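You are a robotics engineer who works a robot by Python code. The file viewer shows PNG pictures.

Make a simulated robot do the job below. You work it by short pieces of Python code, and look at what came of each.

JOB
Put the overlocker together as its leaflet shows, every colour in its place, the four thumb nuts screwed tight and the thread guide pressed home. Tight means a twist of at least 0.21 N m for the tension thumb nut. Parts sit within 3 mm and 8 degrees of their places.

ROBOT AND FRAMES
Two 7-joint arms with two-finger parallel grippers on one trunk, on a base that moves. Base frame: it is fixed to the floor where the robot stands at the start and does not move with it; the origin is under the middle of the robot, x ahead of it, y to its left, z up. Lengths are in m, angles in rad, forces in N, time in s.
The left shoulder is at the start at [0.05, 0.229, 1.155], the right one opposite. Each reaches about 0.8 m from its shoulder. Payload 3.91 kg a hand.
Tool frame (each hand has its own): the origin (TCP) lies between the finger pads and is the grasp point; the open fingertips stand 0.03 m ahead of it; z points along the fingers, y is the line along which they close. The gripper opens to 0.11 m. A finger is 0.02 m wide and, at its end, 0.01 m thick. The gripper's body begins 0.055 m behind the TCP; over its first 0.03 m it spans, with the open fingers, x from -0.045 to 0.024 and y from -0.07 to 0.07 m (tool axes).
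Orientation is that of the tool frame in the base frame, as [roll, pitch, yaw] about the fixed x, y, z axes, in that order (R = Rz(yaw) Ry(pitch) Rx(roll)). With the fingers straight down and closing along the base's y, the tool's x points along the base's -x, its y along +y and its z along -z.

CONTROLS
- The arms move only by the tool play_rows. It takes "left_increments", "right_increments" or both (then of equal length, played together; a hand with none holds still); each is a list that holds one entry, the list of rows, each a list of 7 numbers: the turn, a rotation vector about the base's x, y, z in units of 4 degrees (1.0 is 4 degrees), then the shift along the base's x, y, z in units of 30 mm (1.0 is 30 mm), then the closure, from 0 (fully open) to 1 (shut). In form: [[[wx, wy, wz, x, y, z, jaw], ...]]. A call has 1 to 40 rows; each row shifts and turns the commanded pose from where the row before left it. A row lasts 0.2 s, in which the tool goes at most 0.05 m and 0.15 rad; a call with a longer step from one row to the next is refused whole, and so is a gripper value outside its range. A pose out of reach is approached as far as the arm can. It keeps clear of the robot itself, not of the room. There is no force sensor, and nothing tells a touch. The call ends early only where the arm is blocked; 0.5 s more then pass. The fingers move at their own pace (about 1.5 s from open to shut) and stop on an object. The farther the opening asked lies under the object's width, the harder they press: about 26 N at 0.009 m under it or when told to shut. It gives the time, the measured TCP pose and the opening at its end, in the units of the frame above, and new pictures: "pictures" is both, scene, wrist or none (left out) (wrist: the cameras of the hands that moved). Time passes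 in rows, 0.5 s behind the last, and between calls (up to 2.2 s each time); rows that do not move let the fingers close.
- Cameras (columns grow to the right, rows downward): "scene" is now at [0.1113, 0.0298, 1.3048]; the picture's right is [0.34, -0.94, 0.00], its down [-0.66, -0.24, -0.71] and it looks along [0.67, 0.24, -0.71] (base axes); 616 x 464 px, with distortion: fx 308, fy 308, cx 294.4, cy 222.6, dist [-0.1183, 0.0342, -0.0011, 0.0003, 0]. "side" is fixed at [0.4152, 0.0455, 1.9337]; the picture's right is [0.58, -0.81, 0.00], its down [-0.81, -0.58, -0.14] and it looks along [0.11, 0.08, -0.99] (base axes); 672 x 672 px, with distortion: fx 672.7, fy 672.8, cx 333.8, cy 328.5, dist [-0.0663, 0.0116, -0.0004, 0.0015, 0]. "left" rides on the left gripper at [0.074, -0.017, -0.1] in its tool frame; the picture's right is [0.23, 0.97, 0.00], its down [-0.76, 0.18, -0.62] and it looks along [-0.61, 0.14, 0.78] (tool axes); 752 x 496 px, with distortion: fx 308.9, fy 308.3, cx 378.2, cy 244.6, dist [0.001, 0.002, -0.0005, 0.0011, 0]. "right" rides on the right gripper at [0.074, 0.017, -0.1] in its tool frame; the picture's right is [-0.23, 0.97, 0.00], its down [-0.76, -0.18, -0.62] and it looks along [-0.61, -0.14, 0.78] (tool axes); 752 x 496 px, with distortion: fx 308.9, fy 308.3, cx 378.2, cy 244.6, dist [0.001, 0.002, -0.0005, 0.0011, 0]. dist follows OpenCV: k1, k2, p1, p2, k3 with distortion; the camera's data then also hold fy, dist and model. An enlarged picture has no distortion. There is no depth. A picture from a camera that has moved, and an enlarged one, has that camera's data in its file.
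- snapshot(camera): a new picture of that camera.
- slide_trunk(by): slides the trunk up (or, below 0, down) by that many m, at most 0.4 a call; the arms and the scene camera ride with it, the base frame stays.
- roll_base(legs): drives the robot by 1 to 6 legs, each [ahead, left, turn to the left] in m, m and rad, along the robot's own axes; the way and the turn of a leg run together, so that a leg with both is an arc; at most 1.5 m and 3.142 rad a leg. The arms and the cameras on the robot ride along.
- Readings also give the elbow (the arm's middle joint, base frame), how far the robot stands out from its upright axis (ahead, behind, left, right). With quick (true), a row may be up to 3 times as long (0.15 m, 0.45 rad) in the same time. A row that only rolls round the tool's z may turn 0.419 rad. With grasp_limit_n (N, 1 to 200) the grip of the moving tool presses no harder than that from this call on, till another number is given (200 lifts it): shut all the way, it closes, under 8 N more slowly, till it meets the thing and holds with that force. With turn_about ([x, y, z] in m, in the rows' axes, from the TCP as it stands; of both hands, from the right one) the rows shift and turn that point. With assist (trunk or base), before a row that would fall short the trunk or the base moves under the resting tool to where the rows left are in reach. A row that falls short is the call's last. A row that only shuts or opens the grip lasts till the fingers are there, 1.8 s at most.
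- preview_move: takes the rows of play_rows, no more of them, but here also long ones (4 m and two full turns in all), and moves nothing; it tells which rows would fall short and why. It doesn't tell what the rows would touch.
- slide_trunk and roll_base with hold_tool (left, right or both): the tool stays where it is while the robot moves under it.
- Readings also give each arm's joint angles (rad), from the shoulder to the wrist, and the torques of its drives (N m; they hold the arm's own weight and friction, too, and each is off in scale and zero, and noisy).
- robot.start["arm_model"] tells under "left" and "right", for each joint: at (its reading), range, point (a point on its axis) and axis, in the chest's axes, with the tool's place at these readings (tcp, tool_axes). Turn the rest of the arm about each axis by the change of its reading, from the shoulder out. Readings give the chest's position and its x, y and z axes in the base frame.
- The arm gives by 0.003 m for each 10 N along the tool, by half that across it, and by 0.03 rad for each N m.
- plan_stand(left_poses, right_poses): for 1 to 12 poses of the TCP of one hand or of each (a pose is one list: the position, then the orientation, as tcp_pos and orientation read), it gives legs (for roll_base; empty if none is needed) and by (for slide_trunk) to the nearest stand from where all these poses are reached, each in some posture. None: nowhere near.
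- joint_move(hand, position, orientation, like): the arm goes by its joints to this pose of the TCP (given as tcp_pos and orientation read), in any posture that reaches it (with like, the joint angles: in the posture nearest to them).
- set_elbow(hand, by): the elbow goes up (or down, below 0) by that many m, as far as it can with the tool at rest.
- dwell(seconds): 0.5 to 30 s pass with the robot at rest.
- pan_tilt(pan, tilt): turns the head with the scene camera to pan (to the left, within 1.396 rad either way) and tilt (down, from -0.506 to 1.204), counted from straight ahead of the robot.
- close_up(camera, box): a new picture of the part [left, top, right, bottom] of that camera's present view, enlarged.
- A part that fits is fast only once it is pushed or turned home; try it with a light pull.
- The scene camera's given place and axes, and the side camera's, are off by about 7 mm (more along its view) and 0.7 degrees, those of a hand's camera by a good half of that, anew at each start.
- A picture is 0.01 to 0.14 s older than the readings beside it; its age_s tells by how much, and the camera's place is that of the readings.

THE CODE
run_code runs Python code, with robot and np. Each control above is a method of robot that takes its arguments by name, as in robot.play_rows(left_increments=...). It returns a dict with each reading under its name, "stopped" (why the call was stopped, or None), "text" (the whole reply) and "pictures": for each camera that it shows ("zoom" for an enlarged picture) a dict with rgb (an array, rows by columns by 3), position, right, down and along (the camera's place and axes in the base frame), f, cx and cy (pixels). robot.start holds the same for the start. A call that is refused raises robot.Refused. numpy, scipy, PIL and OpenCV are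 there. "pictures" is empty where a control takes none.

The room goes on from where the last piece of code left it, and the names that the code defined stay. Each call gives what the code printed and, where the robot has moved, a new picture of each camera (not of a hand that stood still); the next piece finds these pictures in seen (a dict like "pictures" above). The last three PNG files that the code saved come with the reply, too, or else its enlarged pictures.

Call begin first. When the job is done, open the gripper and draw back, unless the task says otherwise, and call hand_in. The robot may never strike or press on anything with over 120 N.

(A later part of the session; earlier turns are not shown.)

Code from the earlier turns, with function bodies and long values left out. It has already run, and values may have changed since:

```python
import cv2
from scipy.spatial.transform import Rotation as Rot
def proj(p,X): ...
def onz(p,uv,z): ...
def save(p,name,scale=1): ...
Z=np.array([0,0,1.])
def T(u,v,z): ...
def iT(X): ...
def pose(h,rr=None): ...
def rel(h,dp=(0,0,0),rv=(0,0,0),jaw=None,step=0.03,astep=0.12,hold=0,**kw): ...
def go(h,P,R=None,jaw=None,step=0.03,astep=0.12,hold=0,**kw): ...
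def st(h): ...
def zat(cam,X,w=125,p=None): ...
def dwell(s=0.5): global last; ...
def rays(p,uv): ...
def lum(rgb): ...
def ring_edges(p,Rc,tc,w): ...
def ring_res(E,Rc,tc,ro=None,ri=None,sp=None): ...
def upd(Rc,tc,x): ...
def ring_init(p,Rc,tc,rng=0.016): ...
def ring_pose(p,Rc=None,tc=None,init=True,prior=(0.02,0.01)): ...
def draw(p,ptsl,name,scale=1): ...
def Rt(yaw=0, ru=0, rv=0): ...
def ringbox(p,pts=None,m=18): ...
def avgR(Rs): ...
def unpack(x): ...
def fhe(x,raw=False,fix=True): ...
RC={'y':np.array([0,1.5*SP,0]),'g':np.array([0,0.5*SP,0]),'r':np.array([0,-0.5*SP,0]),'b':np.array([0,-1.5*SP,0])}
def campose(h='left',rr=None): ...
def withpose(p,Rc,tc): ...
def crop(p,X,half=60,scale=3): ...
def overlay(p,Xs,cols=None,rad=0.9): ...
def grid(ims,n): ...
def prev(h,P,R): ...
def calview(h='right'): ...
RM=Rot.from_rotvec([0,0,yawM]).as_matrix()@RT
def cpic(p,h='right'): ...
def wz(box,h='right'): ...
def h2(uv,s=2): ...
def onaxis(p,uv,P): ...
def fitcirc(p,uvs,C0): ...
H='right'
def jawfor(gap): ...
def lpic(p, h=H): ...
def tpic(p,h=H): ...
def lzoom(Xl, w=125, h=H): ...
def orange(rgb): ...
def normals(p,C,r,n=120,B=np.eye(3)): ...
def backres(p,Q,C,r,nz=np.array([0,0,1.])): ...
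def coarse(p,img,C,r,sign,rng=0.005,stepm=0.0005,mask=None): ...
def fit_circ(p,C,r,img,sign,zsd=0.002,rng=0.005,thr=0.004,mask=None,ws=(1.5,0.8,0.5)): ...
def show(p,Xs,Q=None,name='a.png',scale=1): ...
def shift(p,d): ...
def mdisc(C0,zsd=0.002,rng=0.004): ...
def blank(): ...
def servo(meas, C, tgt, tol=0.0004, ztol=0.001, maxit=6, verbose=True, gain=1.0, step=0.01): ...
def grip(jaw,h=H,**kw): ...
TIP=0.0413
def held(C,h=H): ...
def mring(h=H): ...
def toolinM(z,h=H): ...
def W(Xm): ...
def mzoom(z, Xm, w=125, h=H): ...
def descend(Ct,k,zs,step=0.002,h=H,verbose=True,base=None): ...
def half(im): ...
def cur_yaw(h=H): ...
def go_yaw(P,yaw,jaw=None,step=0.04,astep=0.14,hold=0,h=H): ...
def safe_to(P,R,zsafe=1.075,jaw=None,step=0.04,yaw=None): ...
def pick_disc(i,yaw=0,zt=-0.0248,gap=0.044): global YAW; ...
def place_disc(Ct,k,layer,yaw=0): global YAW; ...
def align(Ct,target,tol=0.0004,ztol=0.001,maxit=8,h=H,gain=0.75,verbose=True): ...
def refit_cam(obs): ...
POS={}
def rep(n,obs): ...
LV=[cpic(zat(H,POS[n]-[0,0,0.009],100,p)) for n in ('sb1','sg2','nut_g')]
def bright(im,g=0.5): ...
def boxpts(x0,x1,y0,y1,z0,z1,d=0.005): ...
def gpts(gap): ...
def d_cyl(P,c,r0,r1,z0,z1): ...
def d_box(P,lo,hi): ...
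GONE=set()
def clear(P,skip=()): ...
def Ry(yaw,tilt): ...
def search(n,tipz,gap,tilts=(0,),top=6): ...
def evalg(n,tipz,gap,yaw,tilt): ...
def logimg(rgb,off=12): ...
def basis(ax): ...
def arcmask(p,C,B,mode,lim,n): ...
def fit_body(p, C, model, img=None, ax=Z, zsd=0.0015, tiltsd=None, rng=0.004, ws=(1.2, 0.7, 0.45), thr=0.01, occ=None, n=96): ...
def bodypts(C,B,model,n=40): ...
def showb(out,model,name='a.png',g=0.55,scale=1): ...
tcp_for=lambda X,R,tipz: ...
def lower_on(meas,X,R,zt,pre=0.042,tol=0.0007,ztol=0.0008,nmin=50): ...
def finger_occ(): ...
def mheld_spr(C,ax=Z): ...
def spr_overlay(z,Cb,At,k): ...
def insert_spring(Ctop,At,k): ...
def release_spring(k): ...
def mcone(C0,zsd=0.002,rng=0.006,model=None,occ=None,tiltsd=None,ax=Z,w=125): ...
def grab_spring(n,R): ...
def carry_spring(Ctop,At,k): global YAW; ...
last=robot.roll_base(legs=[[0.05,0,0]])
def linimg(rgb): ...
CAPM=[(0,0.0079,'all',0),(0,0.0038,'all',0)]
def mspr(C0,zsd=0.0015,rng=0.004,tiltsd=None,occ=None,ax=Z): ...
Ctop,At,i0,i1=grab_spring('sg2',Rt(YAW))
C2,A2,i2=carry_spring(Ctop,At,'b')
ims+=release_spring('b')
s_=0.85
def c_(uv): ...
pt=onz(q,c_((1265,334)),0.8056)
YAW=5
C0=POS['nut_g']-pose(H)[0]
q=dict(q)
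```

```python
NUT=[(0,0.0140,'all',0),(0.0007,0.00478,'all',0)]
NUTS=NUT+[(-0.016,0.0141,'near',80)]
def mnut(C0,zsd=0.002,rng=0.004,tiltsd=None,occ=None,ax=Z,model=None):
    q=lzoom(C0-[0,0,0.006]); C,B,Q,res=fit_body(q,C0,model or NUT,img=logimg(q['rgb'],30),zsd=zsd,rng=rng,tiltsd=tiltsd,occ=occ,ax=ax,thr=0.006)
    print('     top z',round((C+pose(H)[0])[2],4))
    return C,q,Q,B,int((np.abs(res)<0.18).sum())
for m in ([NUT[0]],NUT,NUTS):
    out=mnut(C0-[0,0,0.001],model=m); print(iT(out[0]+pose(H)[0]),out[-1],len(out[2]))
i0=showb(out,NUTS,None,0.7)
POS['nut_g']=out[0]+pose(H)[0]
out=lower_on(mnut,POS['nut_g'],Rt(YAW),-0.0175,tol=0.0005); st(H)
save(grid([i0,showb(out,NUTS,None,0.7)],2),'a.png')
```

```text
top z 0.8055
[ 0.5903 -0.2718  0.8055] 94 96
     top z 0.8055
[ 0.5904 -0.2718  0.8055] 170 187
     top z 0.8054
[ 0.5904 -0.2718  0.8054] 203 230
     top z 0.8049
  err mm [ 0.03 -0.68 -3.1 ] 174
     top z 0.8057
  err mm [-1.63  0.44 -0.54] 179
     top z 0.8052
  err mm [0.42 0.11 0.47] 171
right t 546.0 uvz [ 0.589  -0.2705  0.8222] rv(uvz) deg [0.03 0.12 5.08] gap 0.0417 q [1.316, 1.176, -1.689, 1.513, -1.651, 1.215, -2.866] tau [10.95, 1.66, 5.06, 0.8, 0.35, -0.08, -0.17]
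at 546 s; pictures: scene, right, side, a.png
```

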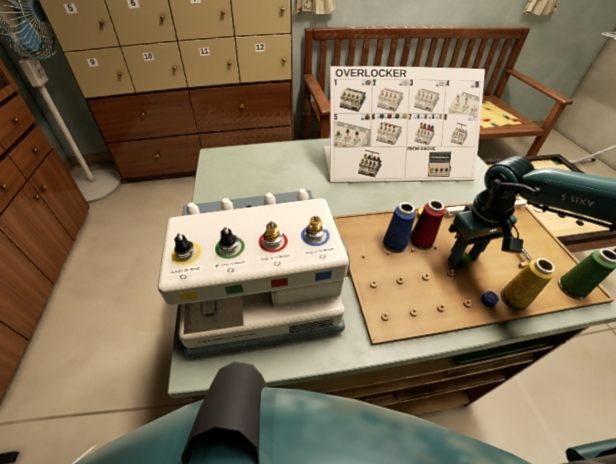

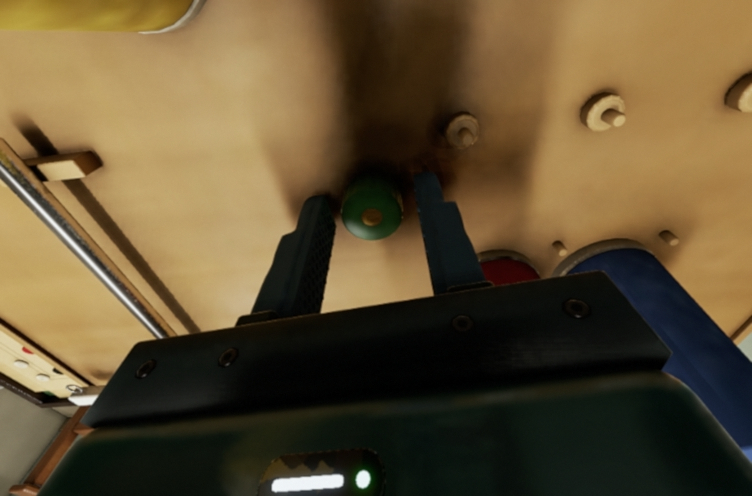

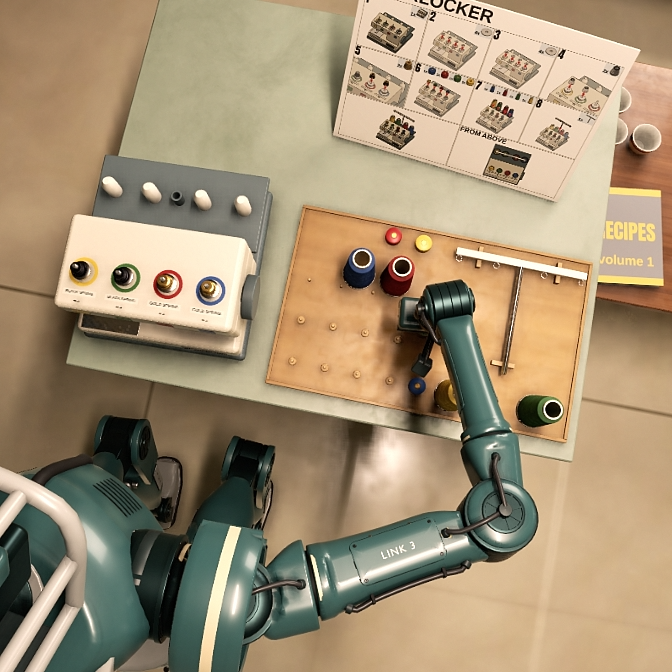

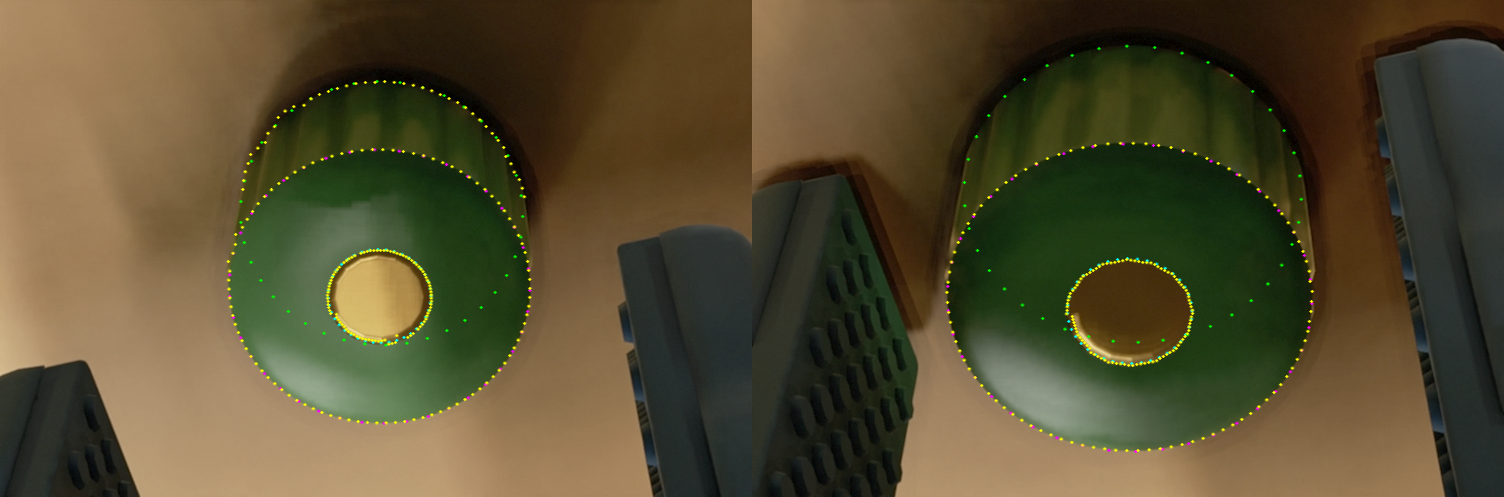

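```python
def grab_nut(C):
    grip(1.0,grasp_limit_n=20); dwell(0.5)
    rel(H,[0,0,0.012],step=0.004); rel(H,[0,0,0.04],step=0.012,hold=1)
    o=mnut(C,rng=0.002,occ=finger_occ(),tiltsd=0.03,model=NUTS); Rn=pose(H)[1]
    print('held',Rn.T@o[0]*1000,np.degrees(Rn.T@o[3][:,2])[:2],o[-1],last[H+'_finger_gap'])
    return Rn.T@o[0],half(showb(o,NUTS,None,0.7))
def mheld_nut(Ct):
    Rn=pose(H)[1]; o=mnut(Rn@Ct,rng=0.002,occ=finger_occ(),tiltsd=0.03,model=NUTS)
    print('held',(Rn.T@o[0]*1000).round(2),np.degrees(Rn.T@o[3][:,2])[:2].round(2),o[-1],last[H+'_finger_gap'])
    return Rn.T@o[0],half(showb(o,NUTS,None,0.7))
def taus(n=6):
    out=[]
    for i in range(n): dwell(0.5); out.append(last[H+'_joint torques'])
    return np.mean(out,0),np.std(out,0)
Cn,i0=grab_nut(out[0]); GONE.add('nut_g')
YAW=45; k='g'; X=W(RC[k]+[0,0,TIP+0.030])-Rt(YAW)@Cn
safe_to(X,None,zsafe=1.10,yaw=0); go(H,X,Rt(YAW),step=0.012,hold=2); st(H)
Cn2,i1=mheld_nut(Cn); Cn=(Cn+Cn2)/2; Cb=Cn+[0,0,0.016]
z,e,ok=align(Cb,RC[k]+[0,0,TIP+0.010],tol=0.002,ztol=0.009)
rel(H,RM@(e+[0,0,-0.0070]),step=0.004,hold=2)
z,e,ok=align(Cb,RC[k]+[0,0,TIP+0.0025],tol=0.00045,ztol=0.0012)
t0,s0=taus(); print('free torques',t0,s0)
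save(grid([i0,i1],2),'a.png')
```

```text
top z 0.8571
held [-0.7291  0.0808 17.199 ] [-0.2448  0.0642] 165 0.0272
right t 556.2 uvz [0.5544 0.1925 1.0551] rv(uvz) deg [ 0.23  0.16 45.35] gap 0.0272 q [1.723, 0.148, -1.482, 1.555, -1.415, 1.682, -2.505] tau [14.76, -0.74, 5.38, -0.03, 0.32, -0.08, -0.1]
     top z 1.0382
held [-0.71  0.15 16.93] [-1.22 -0.24] 163 0.0272
  err mm [-2.4   0.27 -4.82] tilt [-0.25  0.16] 195 0.039
  err mm [ 0.56 -0.23 -4.95] tilt [-0.24  0.19] 213 0.042
  err mm [-0.43 -0.03  0.46] tilt [-0.24  0.2 ] 189 0.043
free torques [14.345  -0.4167  5.5233 -0.055   0.3183 -0.1183 -0.15  ] [0.0795 0.1032 0.1563 0.1173 0.0134 0.0134 0.0294]
at 561 s; pictures: scene, right, side, a.png
```

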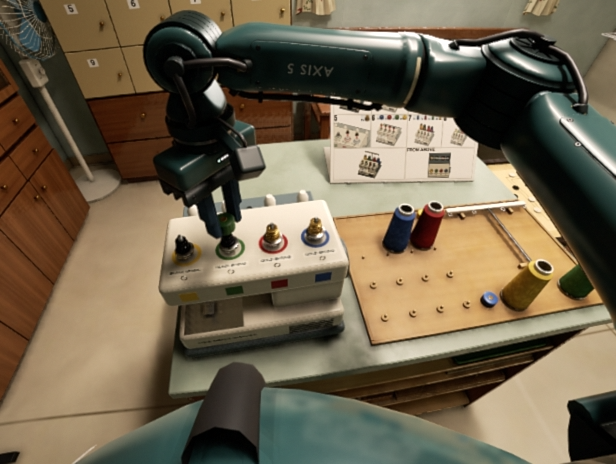

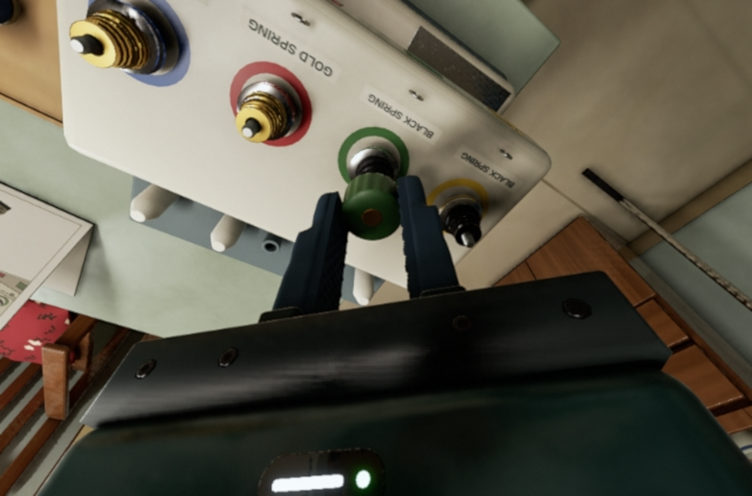

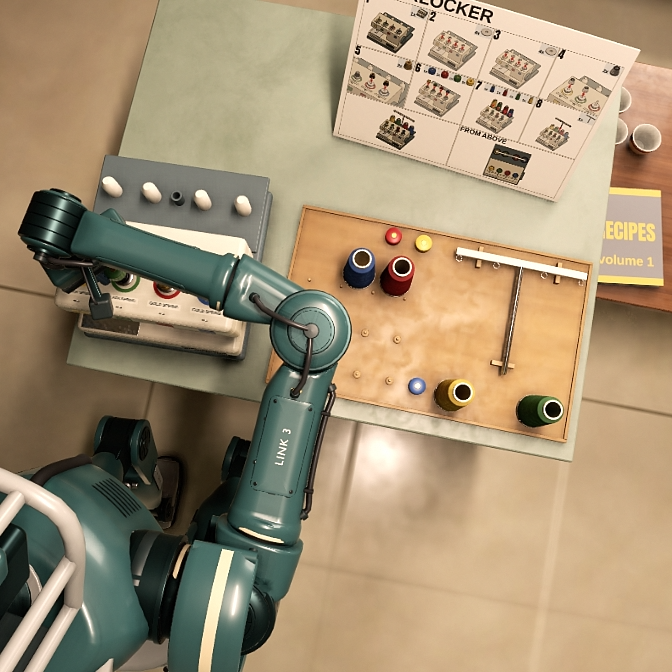

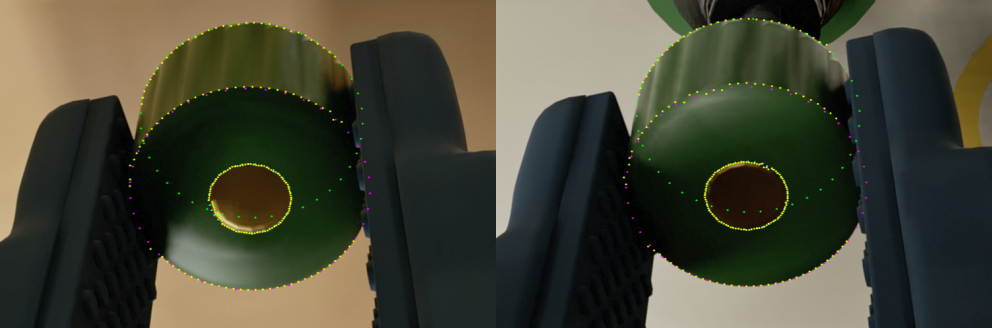

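```python
AM=robot.start['arm_model']
def fk(h,q):
    m=AM[h]; R=np.eye(3); t=np.zeros(3); pts=[];axs=[]
    for i in range(7):
        p=R@np.array(m['point'][i])+t; a=R@np.array(m['axis'][i]); a/=np.linalg.norm(a); pts.append(p); axs.append(a)
        Ri=Rot.from_rotvec(a*(q[i]-m['at'][i])).as_matrix(); R=Ri@R; t=Ri@(t-p)+p
    return R@np.array(m['tcp'])+t,np.array(pts),np.array(axs)
def force(t0,t=None,h=H):
    # force of the surroundings on the tool (table axes) from torque change
    t=np.array(last[h+'_joint torques']) if t is None else t
    P,pts,axs=fk(h,last[h+'_joint angles']); Rc=np.array(last['chest axes']).T
    J=np.cross(axs,P-pts)@Rc.T; w=1/np.array([.3,.3,.25,.2,.1,.1,1e3])
    F=np.linalg.lstsq(J*w[:,None],-(t-t0)*w,rcond=None)[0]; return iT(F)
def where(Cb,k):
    z,E,res=mring(); Pm,Rtm=toolinM(z); return z,(Pm+Rtm@Cb-RC[k]),len(res),Rtm
cmd=0
for i in range(7):
    z,d,n,_=where(Cb,k)
    rel(H,RM@np.r_[np.clip(-d[:2]*0.5,-0.0005,0.0005),-0.0015],hold=2); cmd+=1.5
    t,_=taus(2); z,d,n,_=where(Cb,k); F=force(t0,t)
    print('cmd',cmd,'at',(d*1000).round(2),'F',F.round(1),'t7',t[6].round(3),n)
    if F[2]>4: break
Cn3,i1=mheld_nut(Cn)
save(grid([i1,half(zat('scene',W(RC[k]+[0,0,0.04]),80)['rgb'])],2),'a.png',1.4)
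```

```text
cmd 1.5 at [ 0.41  0.   42.41] F [-0.1  0.2 -0. ] t7 -0.125 188
cmd 3.0 at [ 0.3  -0.67 40.8 ] F [0.1 0.7 1. ] t7 -0.135 191
cmd 4.5 at [-0.05 -0.23 38.98] F [ 0.1 -0.1 -0. ] t7 -0.13 194
cmd 6.0 at [ 0.06 -0.11 37.59] F [0.1 0.3 0.1] t7 -0.13 181
cmd 7.5 at [ 0.19  0.17 36.92] F [0.7 0.8 2.8] t7 -0.145 188
cmd 9.0 at [ 0.19  0.11 36.97] F [0.8 2.2 3.9] t7 -0.15 179
cmd 10.5 at [ 0.23  0.18 36.83] F [0.9 1.8 8.4] t7 -0.18 191
     top z 1.0176
held [-1.07  0.17 17.05] [-1.54 -0.16] 167 0.0272
at 573 s; pictures: scene, right, side, a.png
```

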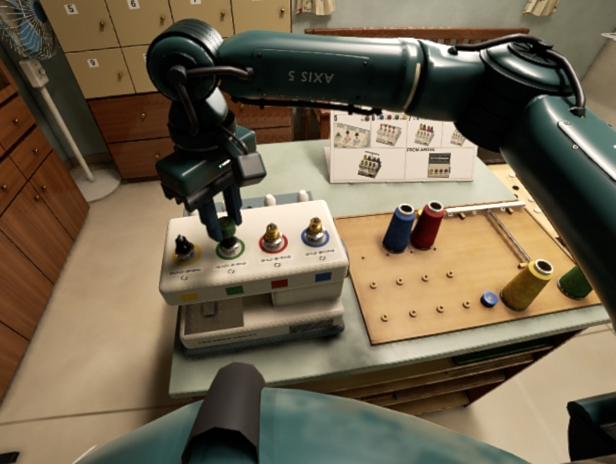

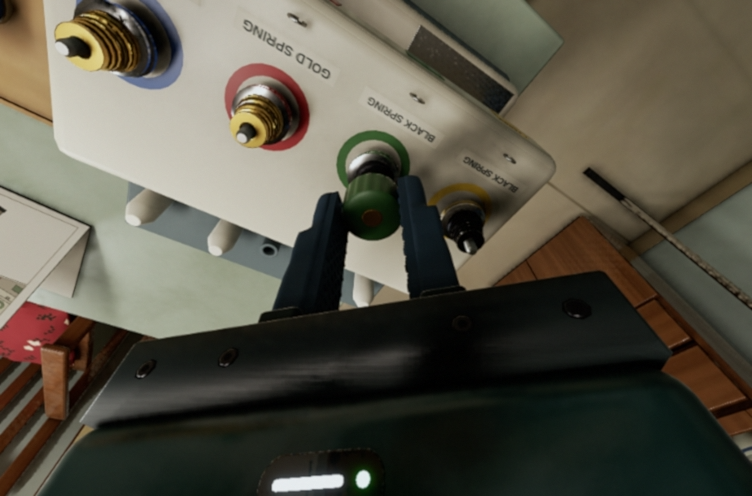

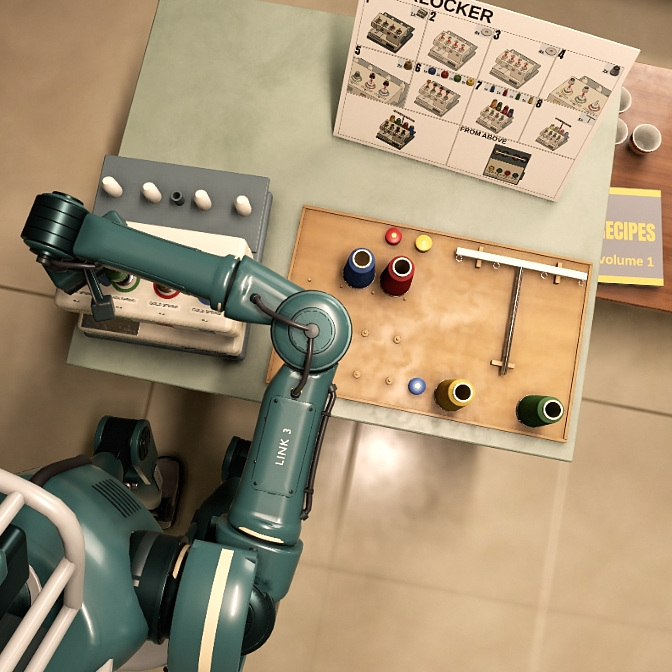

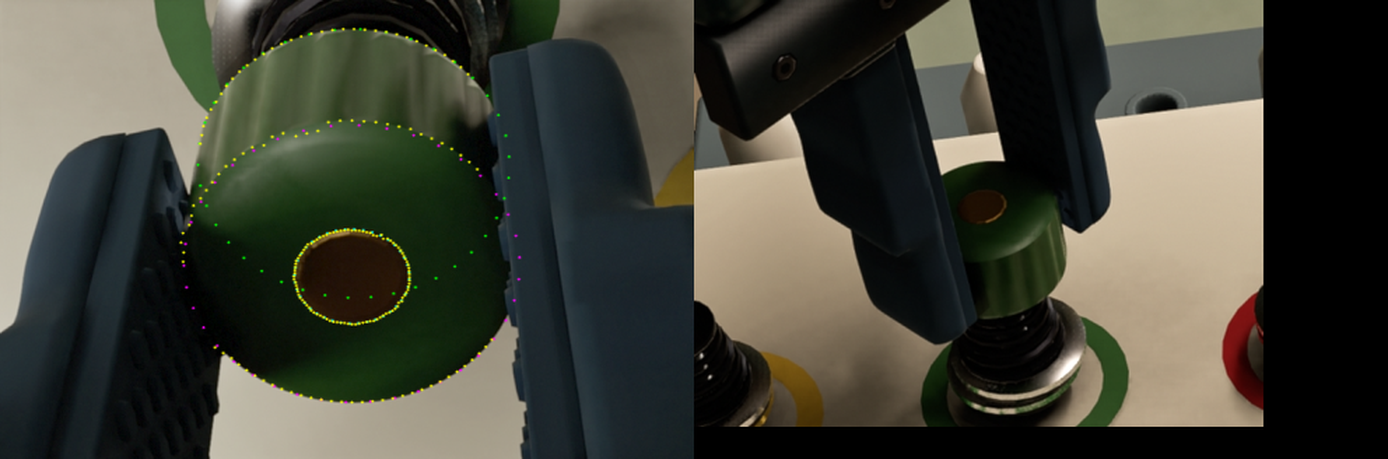

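```python
def turn(deg,Cb,dz=0.0,dxy=(0,0),astep=0.14,hold=1):
    R=pose(H)[1]
    return rel(H,np.r_[dxy[0],dxy[1],dz],[0,0,-np.radians(deg)],astep=astep,hold=hold,turn_about=[float(x) for x in R@Cb])
rel(H,[0,0,0.0008],hold=1)
tot=0
for i in range(7):
    turn(45,Cb,dz=-0.0001); tot+=45
    t,_=taus(2); z,d,n,Rtm=where(Cb,k); F=force(t0,t)
    print('turned',tot,'yaw',round(cur_yaw(),1),'at',(d*1000).round(2),'F',F.round(1),'t7',t[6].round(3),'q7',last[H+'_joint angles'][6],n,last[H+'_finger_gap'])
    if t[6]-t0[6]>0.12: break
Cn3,i1=mheld_nut(Cn)
save(grid([i1,half(zat('scene',W(RC[k]+[0,0,0.04]),80)['rgb'])],2),'a.png',1.4)
```

```text
turned 45 yaw 0.4 at [ 0.25 -0.01 36.64] F [ 0.7 -0.2  4.6] t7 -0.105 q7 -1.709 180 0.0272
turned 90 yaw -44.7 at [ 0.13 -0.14 36.61] F [-0.4 -0.2  4.8] t7 -0.11 q7 -0.922 95 0.0272
turned 135 yaw -89.8 at [ 0.01 -0.14 36.44] F [ 2.1 -0.3  6.9] t7 -0.135 q7 -0.14 45 0.0272
turned 180 yaw -134.7 at [-0.16  0.03 35.92] F [ 1.9 -0.2  7. ] t7 -0.135 q7 0.637 223 0.0272
turned 225 yaw -179.9 at [-0.27  0.07 35.75] F [ 0.8 -0.4  4.7] t7 -0.13 q7 1.412 239 0.0272
turned 270 yaw -224.6 at [-0.19  0.25 35.61] F [0.1 0.1 5.2] t7 -0.135 q7 2.171 190 0.0271
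turned 315 yaw -269.8 at [ 0.04  0.34 35.47] F [-2.7 -0.   5. ] t7 -0.125 q7 2.922 151 0.0271
     top z 1.0179
held [-0.85  0.18 16.49] [-0.96 -0.27] 169 0.0271
at 591 s; pictures: scene, right, side, a.png
```

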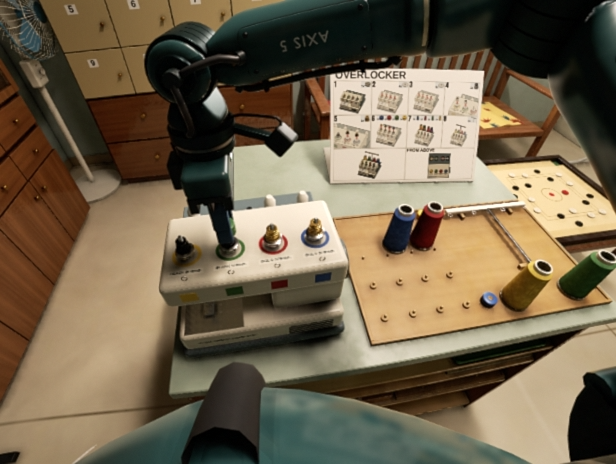

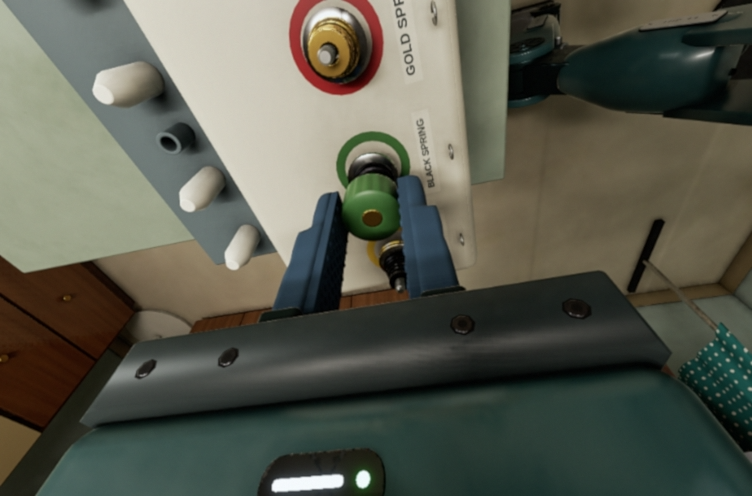

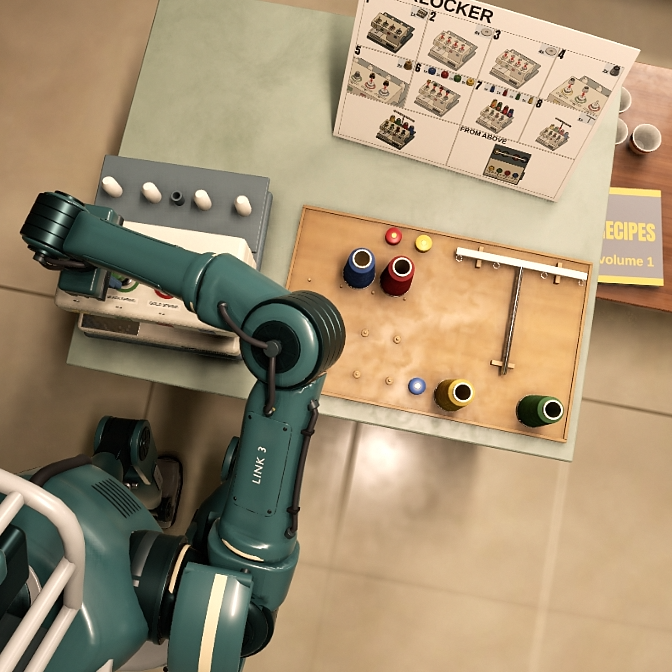

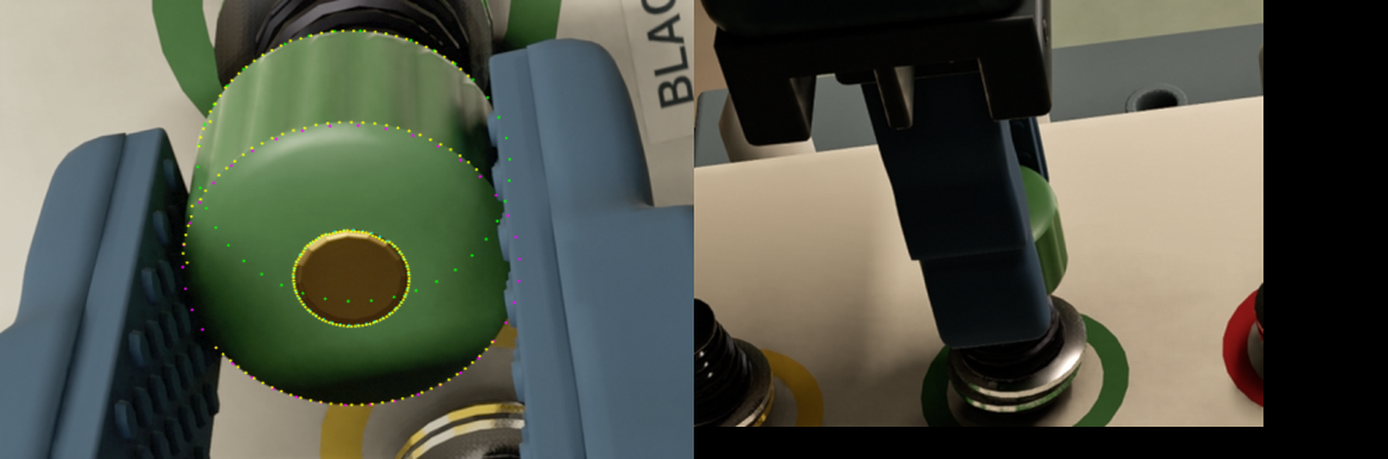

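```python
rel(H,[0,0,0.0016],hold=2); t1,_=taus(2); z,d,n,Rtm=where(Cb,k); print((d*1000).round(2),force(t0,t1).round(1))
rel(H,[0,0,0.002],hold=2); t,_=taus(2); z,d,n,Rtm=where(Cb,k); print('pull',(d*1000).round(2),force(t1,t).round(1))
rel(H,[0,0,-0.002],hold=2); z,d,n,Rtm=where(Cb,k); print((d*1000).round(2))
def nut_on_stud(k,zg,ret=False):
    z,E,res=mring(); q=mzoom(z,RC[k]+[0,0,zg+0.010])
    C,B,Q,res=fit_body(q,RC[k]+[0,0,zg+0.016],NUTS,img=logimg(q['rgb'],30),rng=0.002,zsd=0.003,thr=0.006)
    # height from the sight line, with the nut on the stud's axis
    o=q['position']; dd=C-o; tt=((RC[k]-o)[:2]@dd[:2])/(dd[:2]@dd[:2]); zl=(o+tt*dd)[2]
    Pm,Rtm=toolinM(z)
    print('  nut bottom by size',((C-RC[k]-[0,0,0.016])*1000).round(2),'on axis',round((zl-0.016)*1000,2),(np.abs(res)<0.18).sum())
    return zl-0.016,Pm-RC[k],half(showb((C,q,Q,B,0),NUTS,None,0.7))
grip(jawfor(0.038)); dwell(0.5)
zb,Pm,i0=nut_on_stud(k,0.0355)
rel(H,[0,0,0],[0,0,np.radians(315)],astep=0.3,hold=2); st(H)
zb,Pm,i1=nut_on_stud(k,zb); print(Pm*1000)
save(grid([i0,i1],2),'a.png',1.3)
```

```text
[ 0.09  0.32 35.52] [-4.5  0.3  2.9]
pull [ 0.09  0.33 35.49] [ 1.3 -2.3 -4.8]
[ 0.07  0.34 35.45]
  nut bottom by size [ 0.02  0.32 36.12] on axis 36.6 208
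right t 600.6 uvz [0.5524 0.1936 1.0343] rv(uvz) deg [ 0.1   0.3  45.18] gap 0.0379 q [1.689, 0.15, -1.508, 1.574, -1.449, 1.651, -2.492] tau [14.05, -0.82, 5.26, -0.04, 0.26, -0.16, -0.08]
  nut bottom by size [ 0.42  0.33 35.91] on axis 36.72 191
[ 0.7392  0.0784 67.3744]
at 601 s; pictures: scene, right, side, a.png
```

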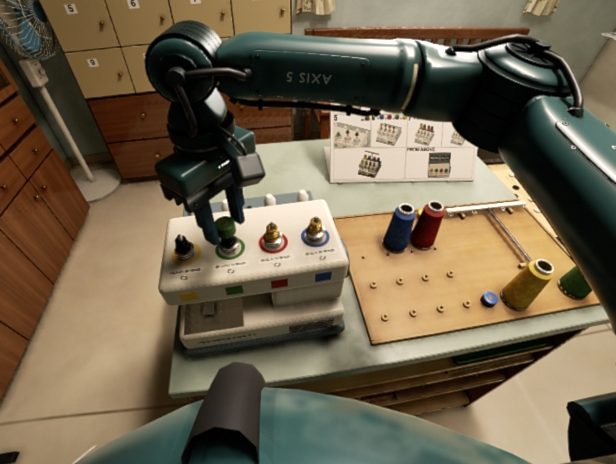

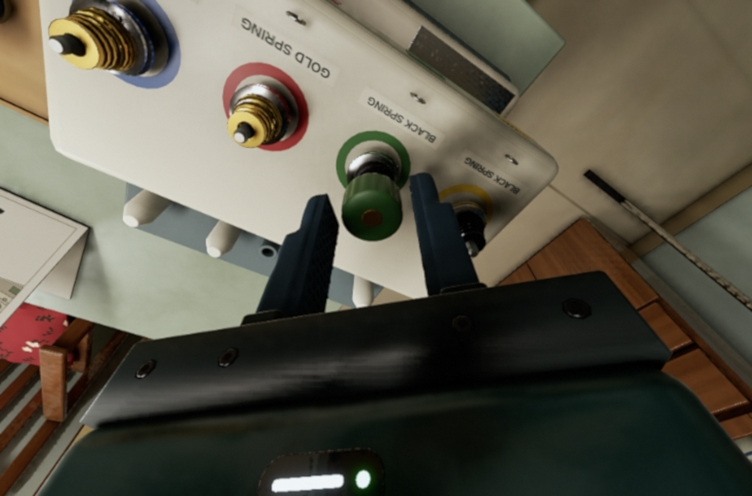

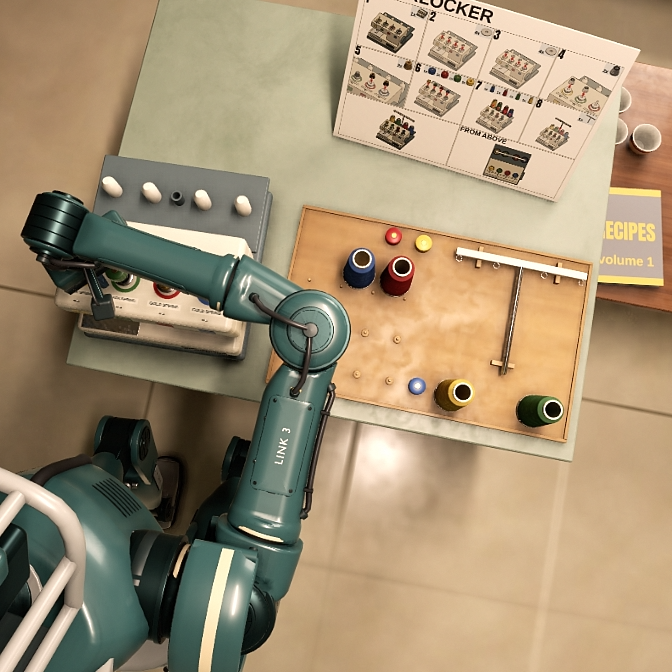

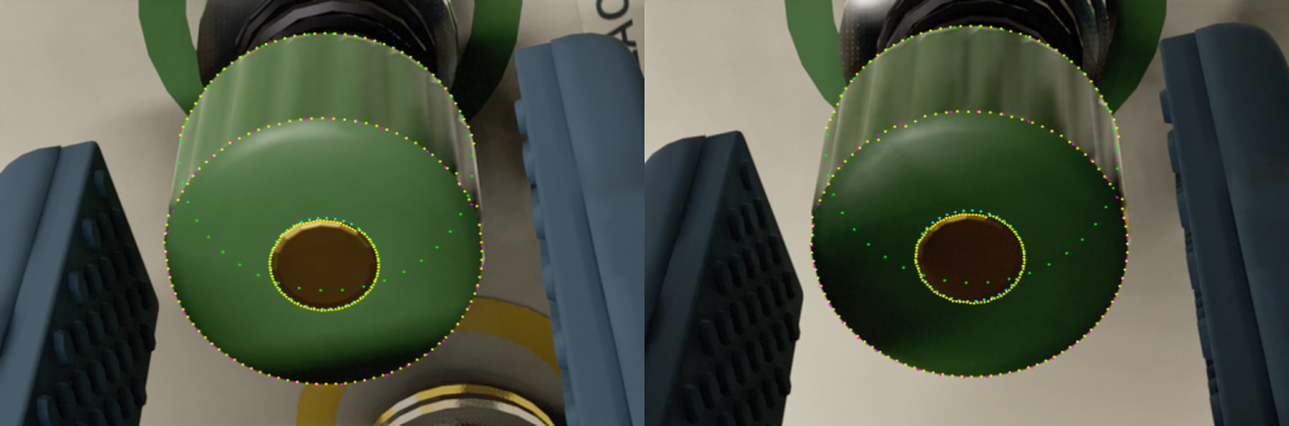

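```python
CB0=np.array([0,0,0.0335]); PITCH=0.00125
def t7(n=2):
    return taus(n)[0][6]
def regrip(k,zb,N):
    z,e,ok=align(CB0,RC[k]+[0,0,zb],tol=0.0005,ztol=0.001,maxit=6,verbose=False); print('  centred',(e*1000).round(2))
    assert np.linalg.norm(e[:2])<0.0012
    base=taus(6)[0]
    grip(1.0,grasp_limit_n=N); dwell(0.5)
    Rn=pose(H)[1]; Cb=CB0+Rn.T@RM@e; Cb[1]=0
    return base,Cb
def stroke(k,Cb,base,stepdeg=45,lim=0.12,maxdeg=315,vis=False):
    tot=0; log=[]
    while tot<maxdeg:
        room=np.degrees(2.90-last[H+'_joint angles'][6]); d=min(stepdeg,maxdeg-tot,room)
        if d<3: break
        turn(d,Cb,dz=-PITCH*d/360,hold=1); tot+=d
        a=last[H+'_joint torques'][6]; b=t7(2); tq=b-base[6]; log.append((round(tot),round(a-base[6],2),round(float(tq),2)))
        if tq>lim and t7(3)-base[6]>lim: break
    print('  (deg, torque at stop, at rest)',log)
    return tot,tq
def letgo(k,zb,back=None):
    grip(jawfor(0.038)); dwell(0.5)
    if back is None: back=np.degrees(last[H+'_joint angles'][6]+2.55)
    if back>1: rel(H,[0,0,0],[0,0,np.radians(back)],astep=0.3,hold=2)
    return nut_on_stud(k,zb)
for s_i in range(2):
    base,Cb=regrip(k,zb,10)
    tot,tq=stroke(k,Cb,base)
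    if tq>0.12: break
    zb,Pm,i1=letgo(k,zb-PITCH*tot/360)
save(grid([i1,half(zat('scene',W(RC[k]+[0,0,0.04]),80)['rgb'])],2),'a.png',1.3)
```

```text
centred [-0.06  0.43 -0.72]
  (deg, torque at stop, at rest) [(45, np.float64(-0.06), -0.02), (90, np.float64(0.06), 0.04), (135, np.float64(0.05), -0.01), (180, np.float64(0.04), 0.01), (225, np.float64(0.05), 0.05), (270, np.float64(0.03), -0.01), (312, np.float64(0.04), 0.03)]
  nut bottom by size [ 0.4   0.33 34.98] on axis 35.79 185
  centred [-0.11  0.31 -0.08]
  (deg, torque at stop, at rest) [(45, np.float64(0.04), 0.02), (90, np.float64(0.07), 0.01), (135, np.float64(0.05), -0.02), (180, np.float64(0.02), 0.03), (225, np.float64(0.05), 0.01), (270, np.float64(0.02), -0.0), (310, np.float64(0.01), 0.02)]
  nut bottom by size [ 0.31  0.24 34.3 ] on axis 34.9 193
at 659 s; pictures: scene, side, a.png
```

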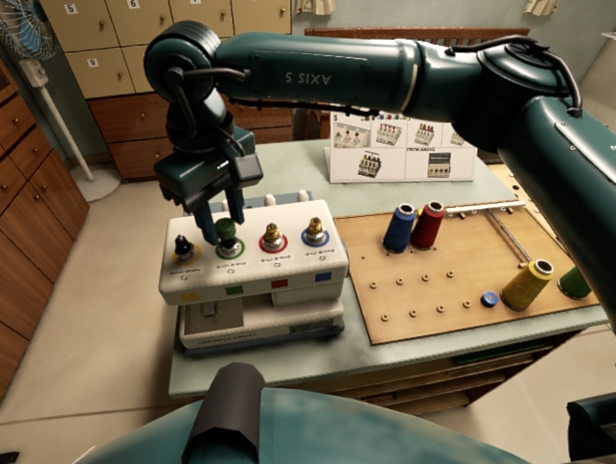

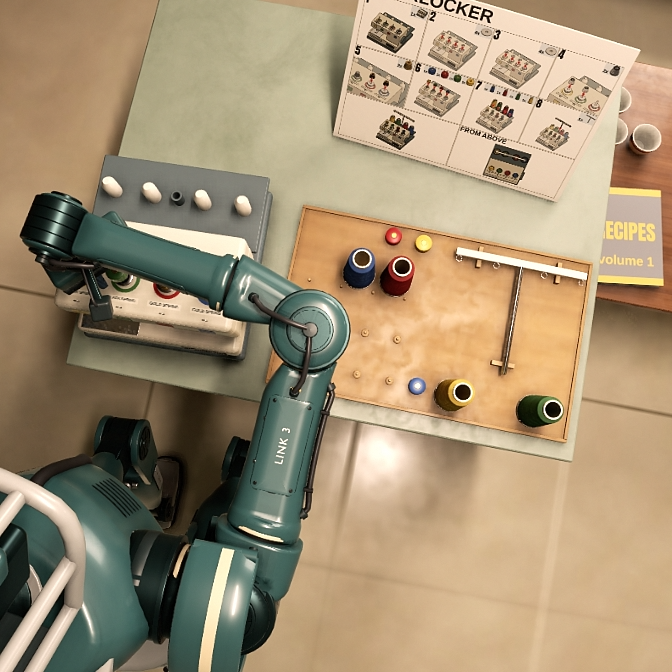

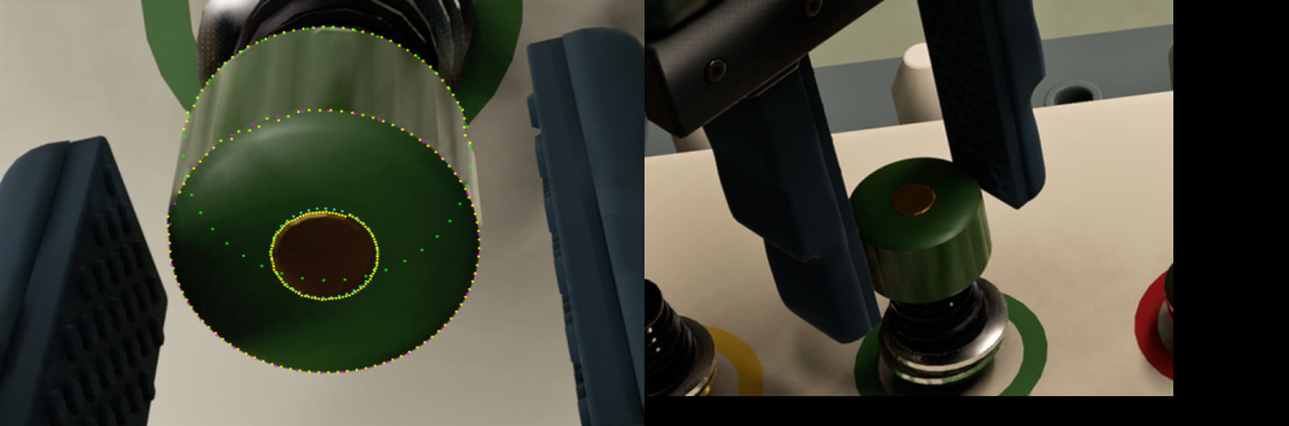

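```python
PITCH=0.001
for s_i in range(5):
    base,Cb=regrip(k,zb,10)
    tot,tq=stroke(k,Cb,base,stepdeg=45 if zb>0.034 else 26,lim=0.10)
    if tq>0.10: break
    zb,Pm,i1=letgo(k,zb-PITCH*tot/360)
t,s_=taus(8); print('torque',t[6]-base[6],s_[6],'F',force(base,t)); z,d,n,Rtm=where(Cb,k); print(d*1000,n); st(H)
Cn3,i1=mheld_nut(Cb-[0,0,0.016])
save(grid([i1,half(zat('scene',W(RC[k]+[0,0,0.04]),80)['rgb'])],2),'a.png',1.3)
```

```text
centred [-0.36 -0.18  0.02]
  (deg, torque at stop, at rest) [(45, np.float64(0.02), -0.0), (90, np.float64(0.08), 0.01), (135, np.float64(0.04), -0.03), (180, np.float64(0.07), 0.01), (225, np.float64(0.07), 0.01), (270, np.float64(0.05), 0.0), (310, np.float64(0.08), 0.02)]
  nut bottom by size [ 0.35  0.3  33.35] on axis 34.06 192
  centred [-0.43  0.59 -0.48]
  (deg, torque at stop, at rest) [(45, np.float64(0.08), 0.02), (90, np.float64(0.09), -0.01), (135, np.float64(0.09), 0.05), (180, np.float64(0.02), -0.01), (225, np.float64(0.18), 0.01), (270, np.float64(0.17), 0.01), (310, np.float64(0.15), 0.02)]
  nut bottom by size [ 0.37  0.36 32.77] on axis 33.56 196
  centred [ 0.2  -0.35  0.2 ]
  (deg, torque at stop, at rest) [(26, np.float64(0.15), 0.08), (52, np.float64(0.06), -0.02), (78, np.float64(0.15), 0.07), (104, np.float64(0.14), 0.08), (130, np.float64(0.07), 0.06), (156, np.float64(0.14), 0.07), (182, np.float64(0.14), 0.08), (208, np.float64(-0.0), -0.04), (234, np.float64(0.12), 0.0), (260, np.float64(0.14), 0.01), (286, np.float64(0.14), 0.02), (311, np.float64(0.11), 0.06)]
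  nut bottom by size [ 0.4   0.39 32.72] on axis 33.58 194
  centred [ 0.39 -0.22 -0.05]
  (deg, torque at stop, at rest) [(26, np.float64(0.1), -0.03), (52, np.float64(0.12), 0.01), (78, np.float64(0.16), 0.03), (104, np.float64(0.08), 0.04), (130, np.float64(0.11), -0.01), (156, np.float64(0.12), 0.07), (182, np.float64(0.05), 0.04), (208, np.float64(0.12), 0.06), (234, np.float64(0.12), 0.08), (260, np.float64(0.18), 0.13), (286, np.float64(0.1), -0.04), (312, np.float64(0.06), 0.01)]
  nut bottom by size [ 0.31  0.31 32.82] on axis 33.48 200
  centred [-0.09 -0.02 -0.58]
  (deg, torque at stop, at rest) [(26, np.float64(0.12), 0.1), (52, np.float64(0.13), 0.07), (78, np.float64(0.07), -0.0), (104, np.float64(0.12), 0.01), (130, np.float64(0.19), 0.04), (156, np.float64(0.07), 0.03), (182, np.float64(0.07), -0.04), (208, np.float64(0.15), 0.07), (234, np.float64(0.19), 0.07), (260, np.float64(0.04), -0.06), (286, np.float64(0.13), 0.04), (312, np.float64(0.18), 0.07)]
  nut bottom by size [ 0.38  0.27 32.91] on axis 33.63 194
torque -0.010416666666666685 0.020271593425283566 F [ 0.0304 -0.0827  0.1397]
[-0.6615 -1.3001 32.9413] 181
right t 840.3 uvz [0.5523 0.1915 1.032 ] rv(uvz) deg [ 0.47  0.33 45.87] gap 0.0373 q [1.653, 0.155, -1.478, 1.585, -1.478, 1.67, -2.498] tau [14.24, -0.64, 5.53, 0.11, 0.34, -0.08, -0.15]
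     top z 1.0138
held [-1.9   0.6  18.25] [-1.12  0.37] 205 0.0373
at 840 s; pictures: scene, side, a.png
```

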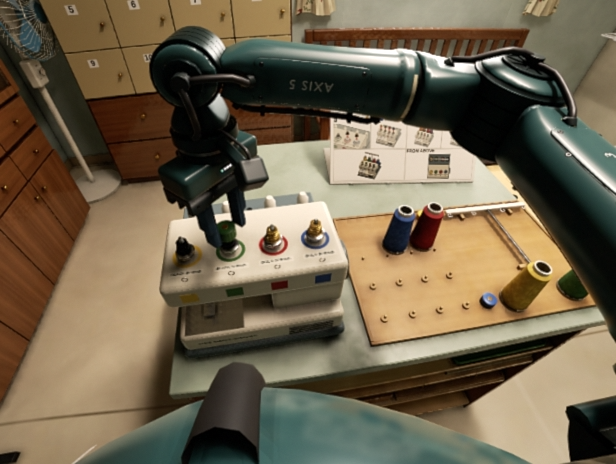

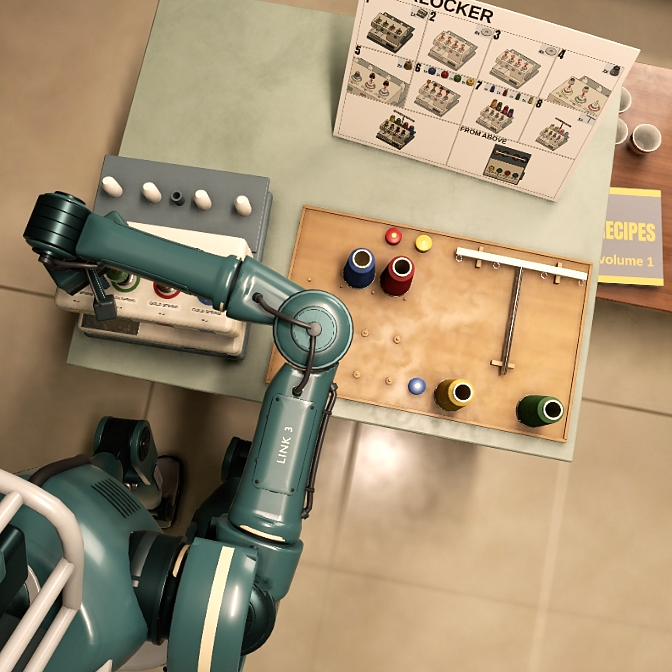

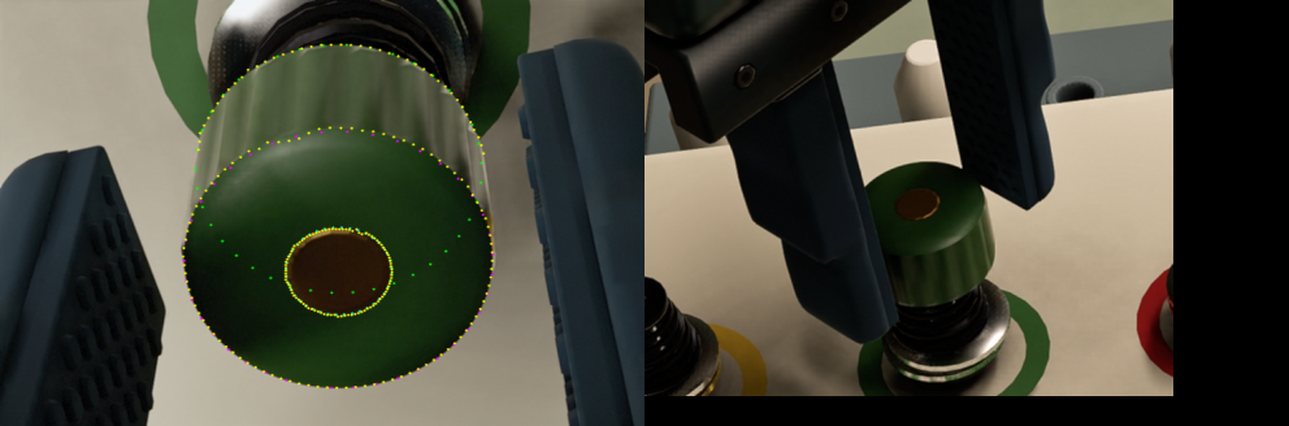

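```python
def flutes(Cb):
    # unrolled strip of the nut's side, in the tool's frame
    Rn=pose(H)[1]; q=lzoom(Rn@(Cb-[0,0,0.010])); qt=tpic(q)
    a=np.radians(np.linspace(-50,50,400)); hs=np.linspace(0.002,0.013,44)
    X=np.stack([Cb[0]+0.0141*np.cos(a)[None]+0*hs[:,None],Cb[1]+0.0141*np.sin(a)[None]+0*hs[:,None],Cb[2]-hs[:,None]+0*a[None]],-1)
    P=proj(qt,X.reshape(-1,3)).reshape(44,400,2).astype(np.float32)
    im=cv2.remap(q['rgb'],P[...,0],P[...,1],cv2.INTER_LINEAR).astype(float)
    return np.clip(im/im.mean()*110,0,255).astype(np.uint8)
def tighten(k,zb,N,steps,deg=8):
    base,Cb=regrip(k,zb,N); print('  gap',last[H+'_finger_gap']); strips=[flutes(Cb)]; log=[]
    for i in range(steps):
        turn(deg,Cb,hold=0); log.append(round(float(last[H+'_joint torques'][6]-base[6]),2)); strips.append(flutes(Cb))
        if log[-1]>0.42: break
    print('  torque at stop',log,'rest',round(t7(2)-base[6],2))
    return np.vstack(strips),log
zb=0.0333
strip,log=tighten(k,zb,18,10)
save(strip,'a.png',2)
```

```text
centred [ 0.4   0.29 -0.28]
  gap 0.0271
  torque at stop [0.12, 0.07, 0.27, 0.23, 0.16, 0.13, 0.03, 0.07, 0.25, 0.09] rest 0.08
at 853 s; pictures: scene, right, side, a.png
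```

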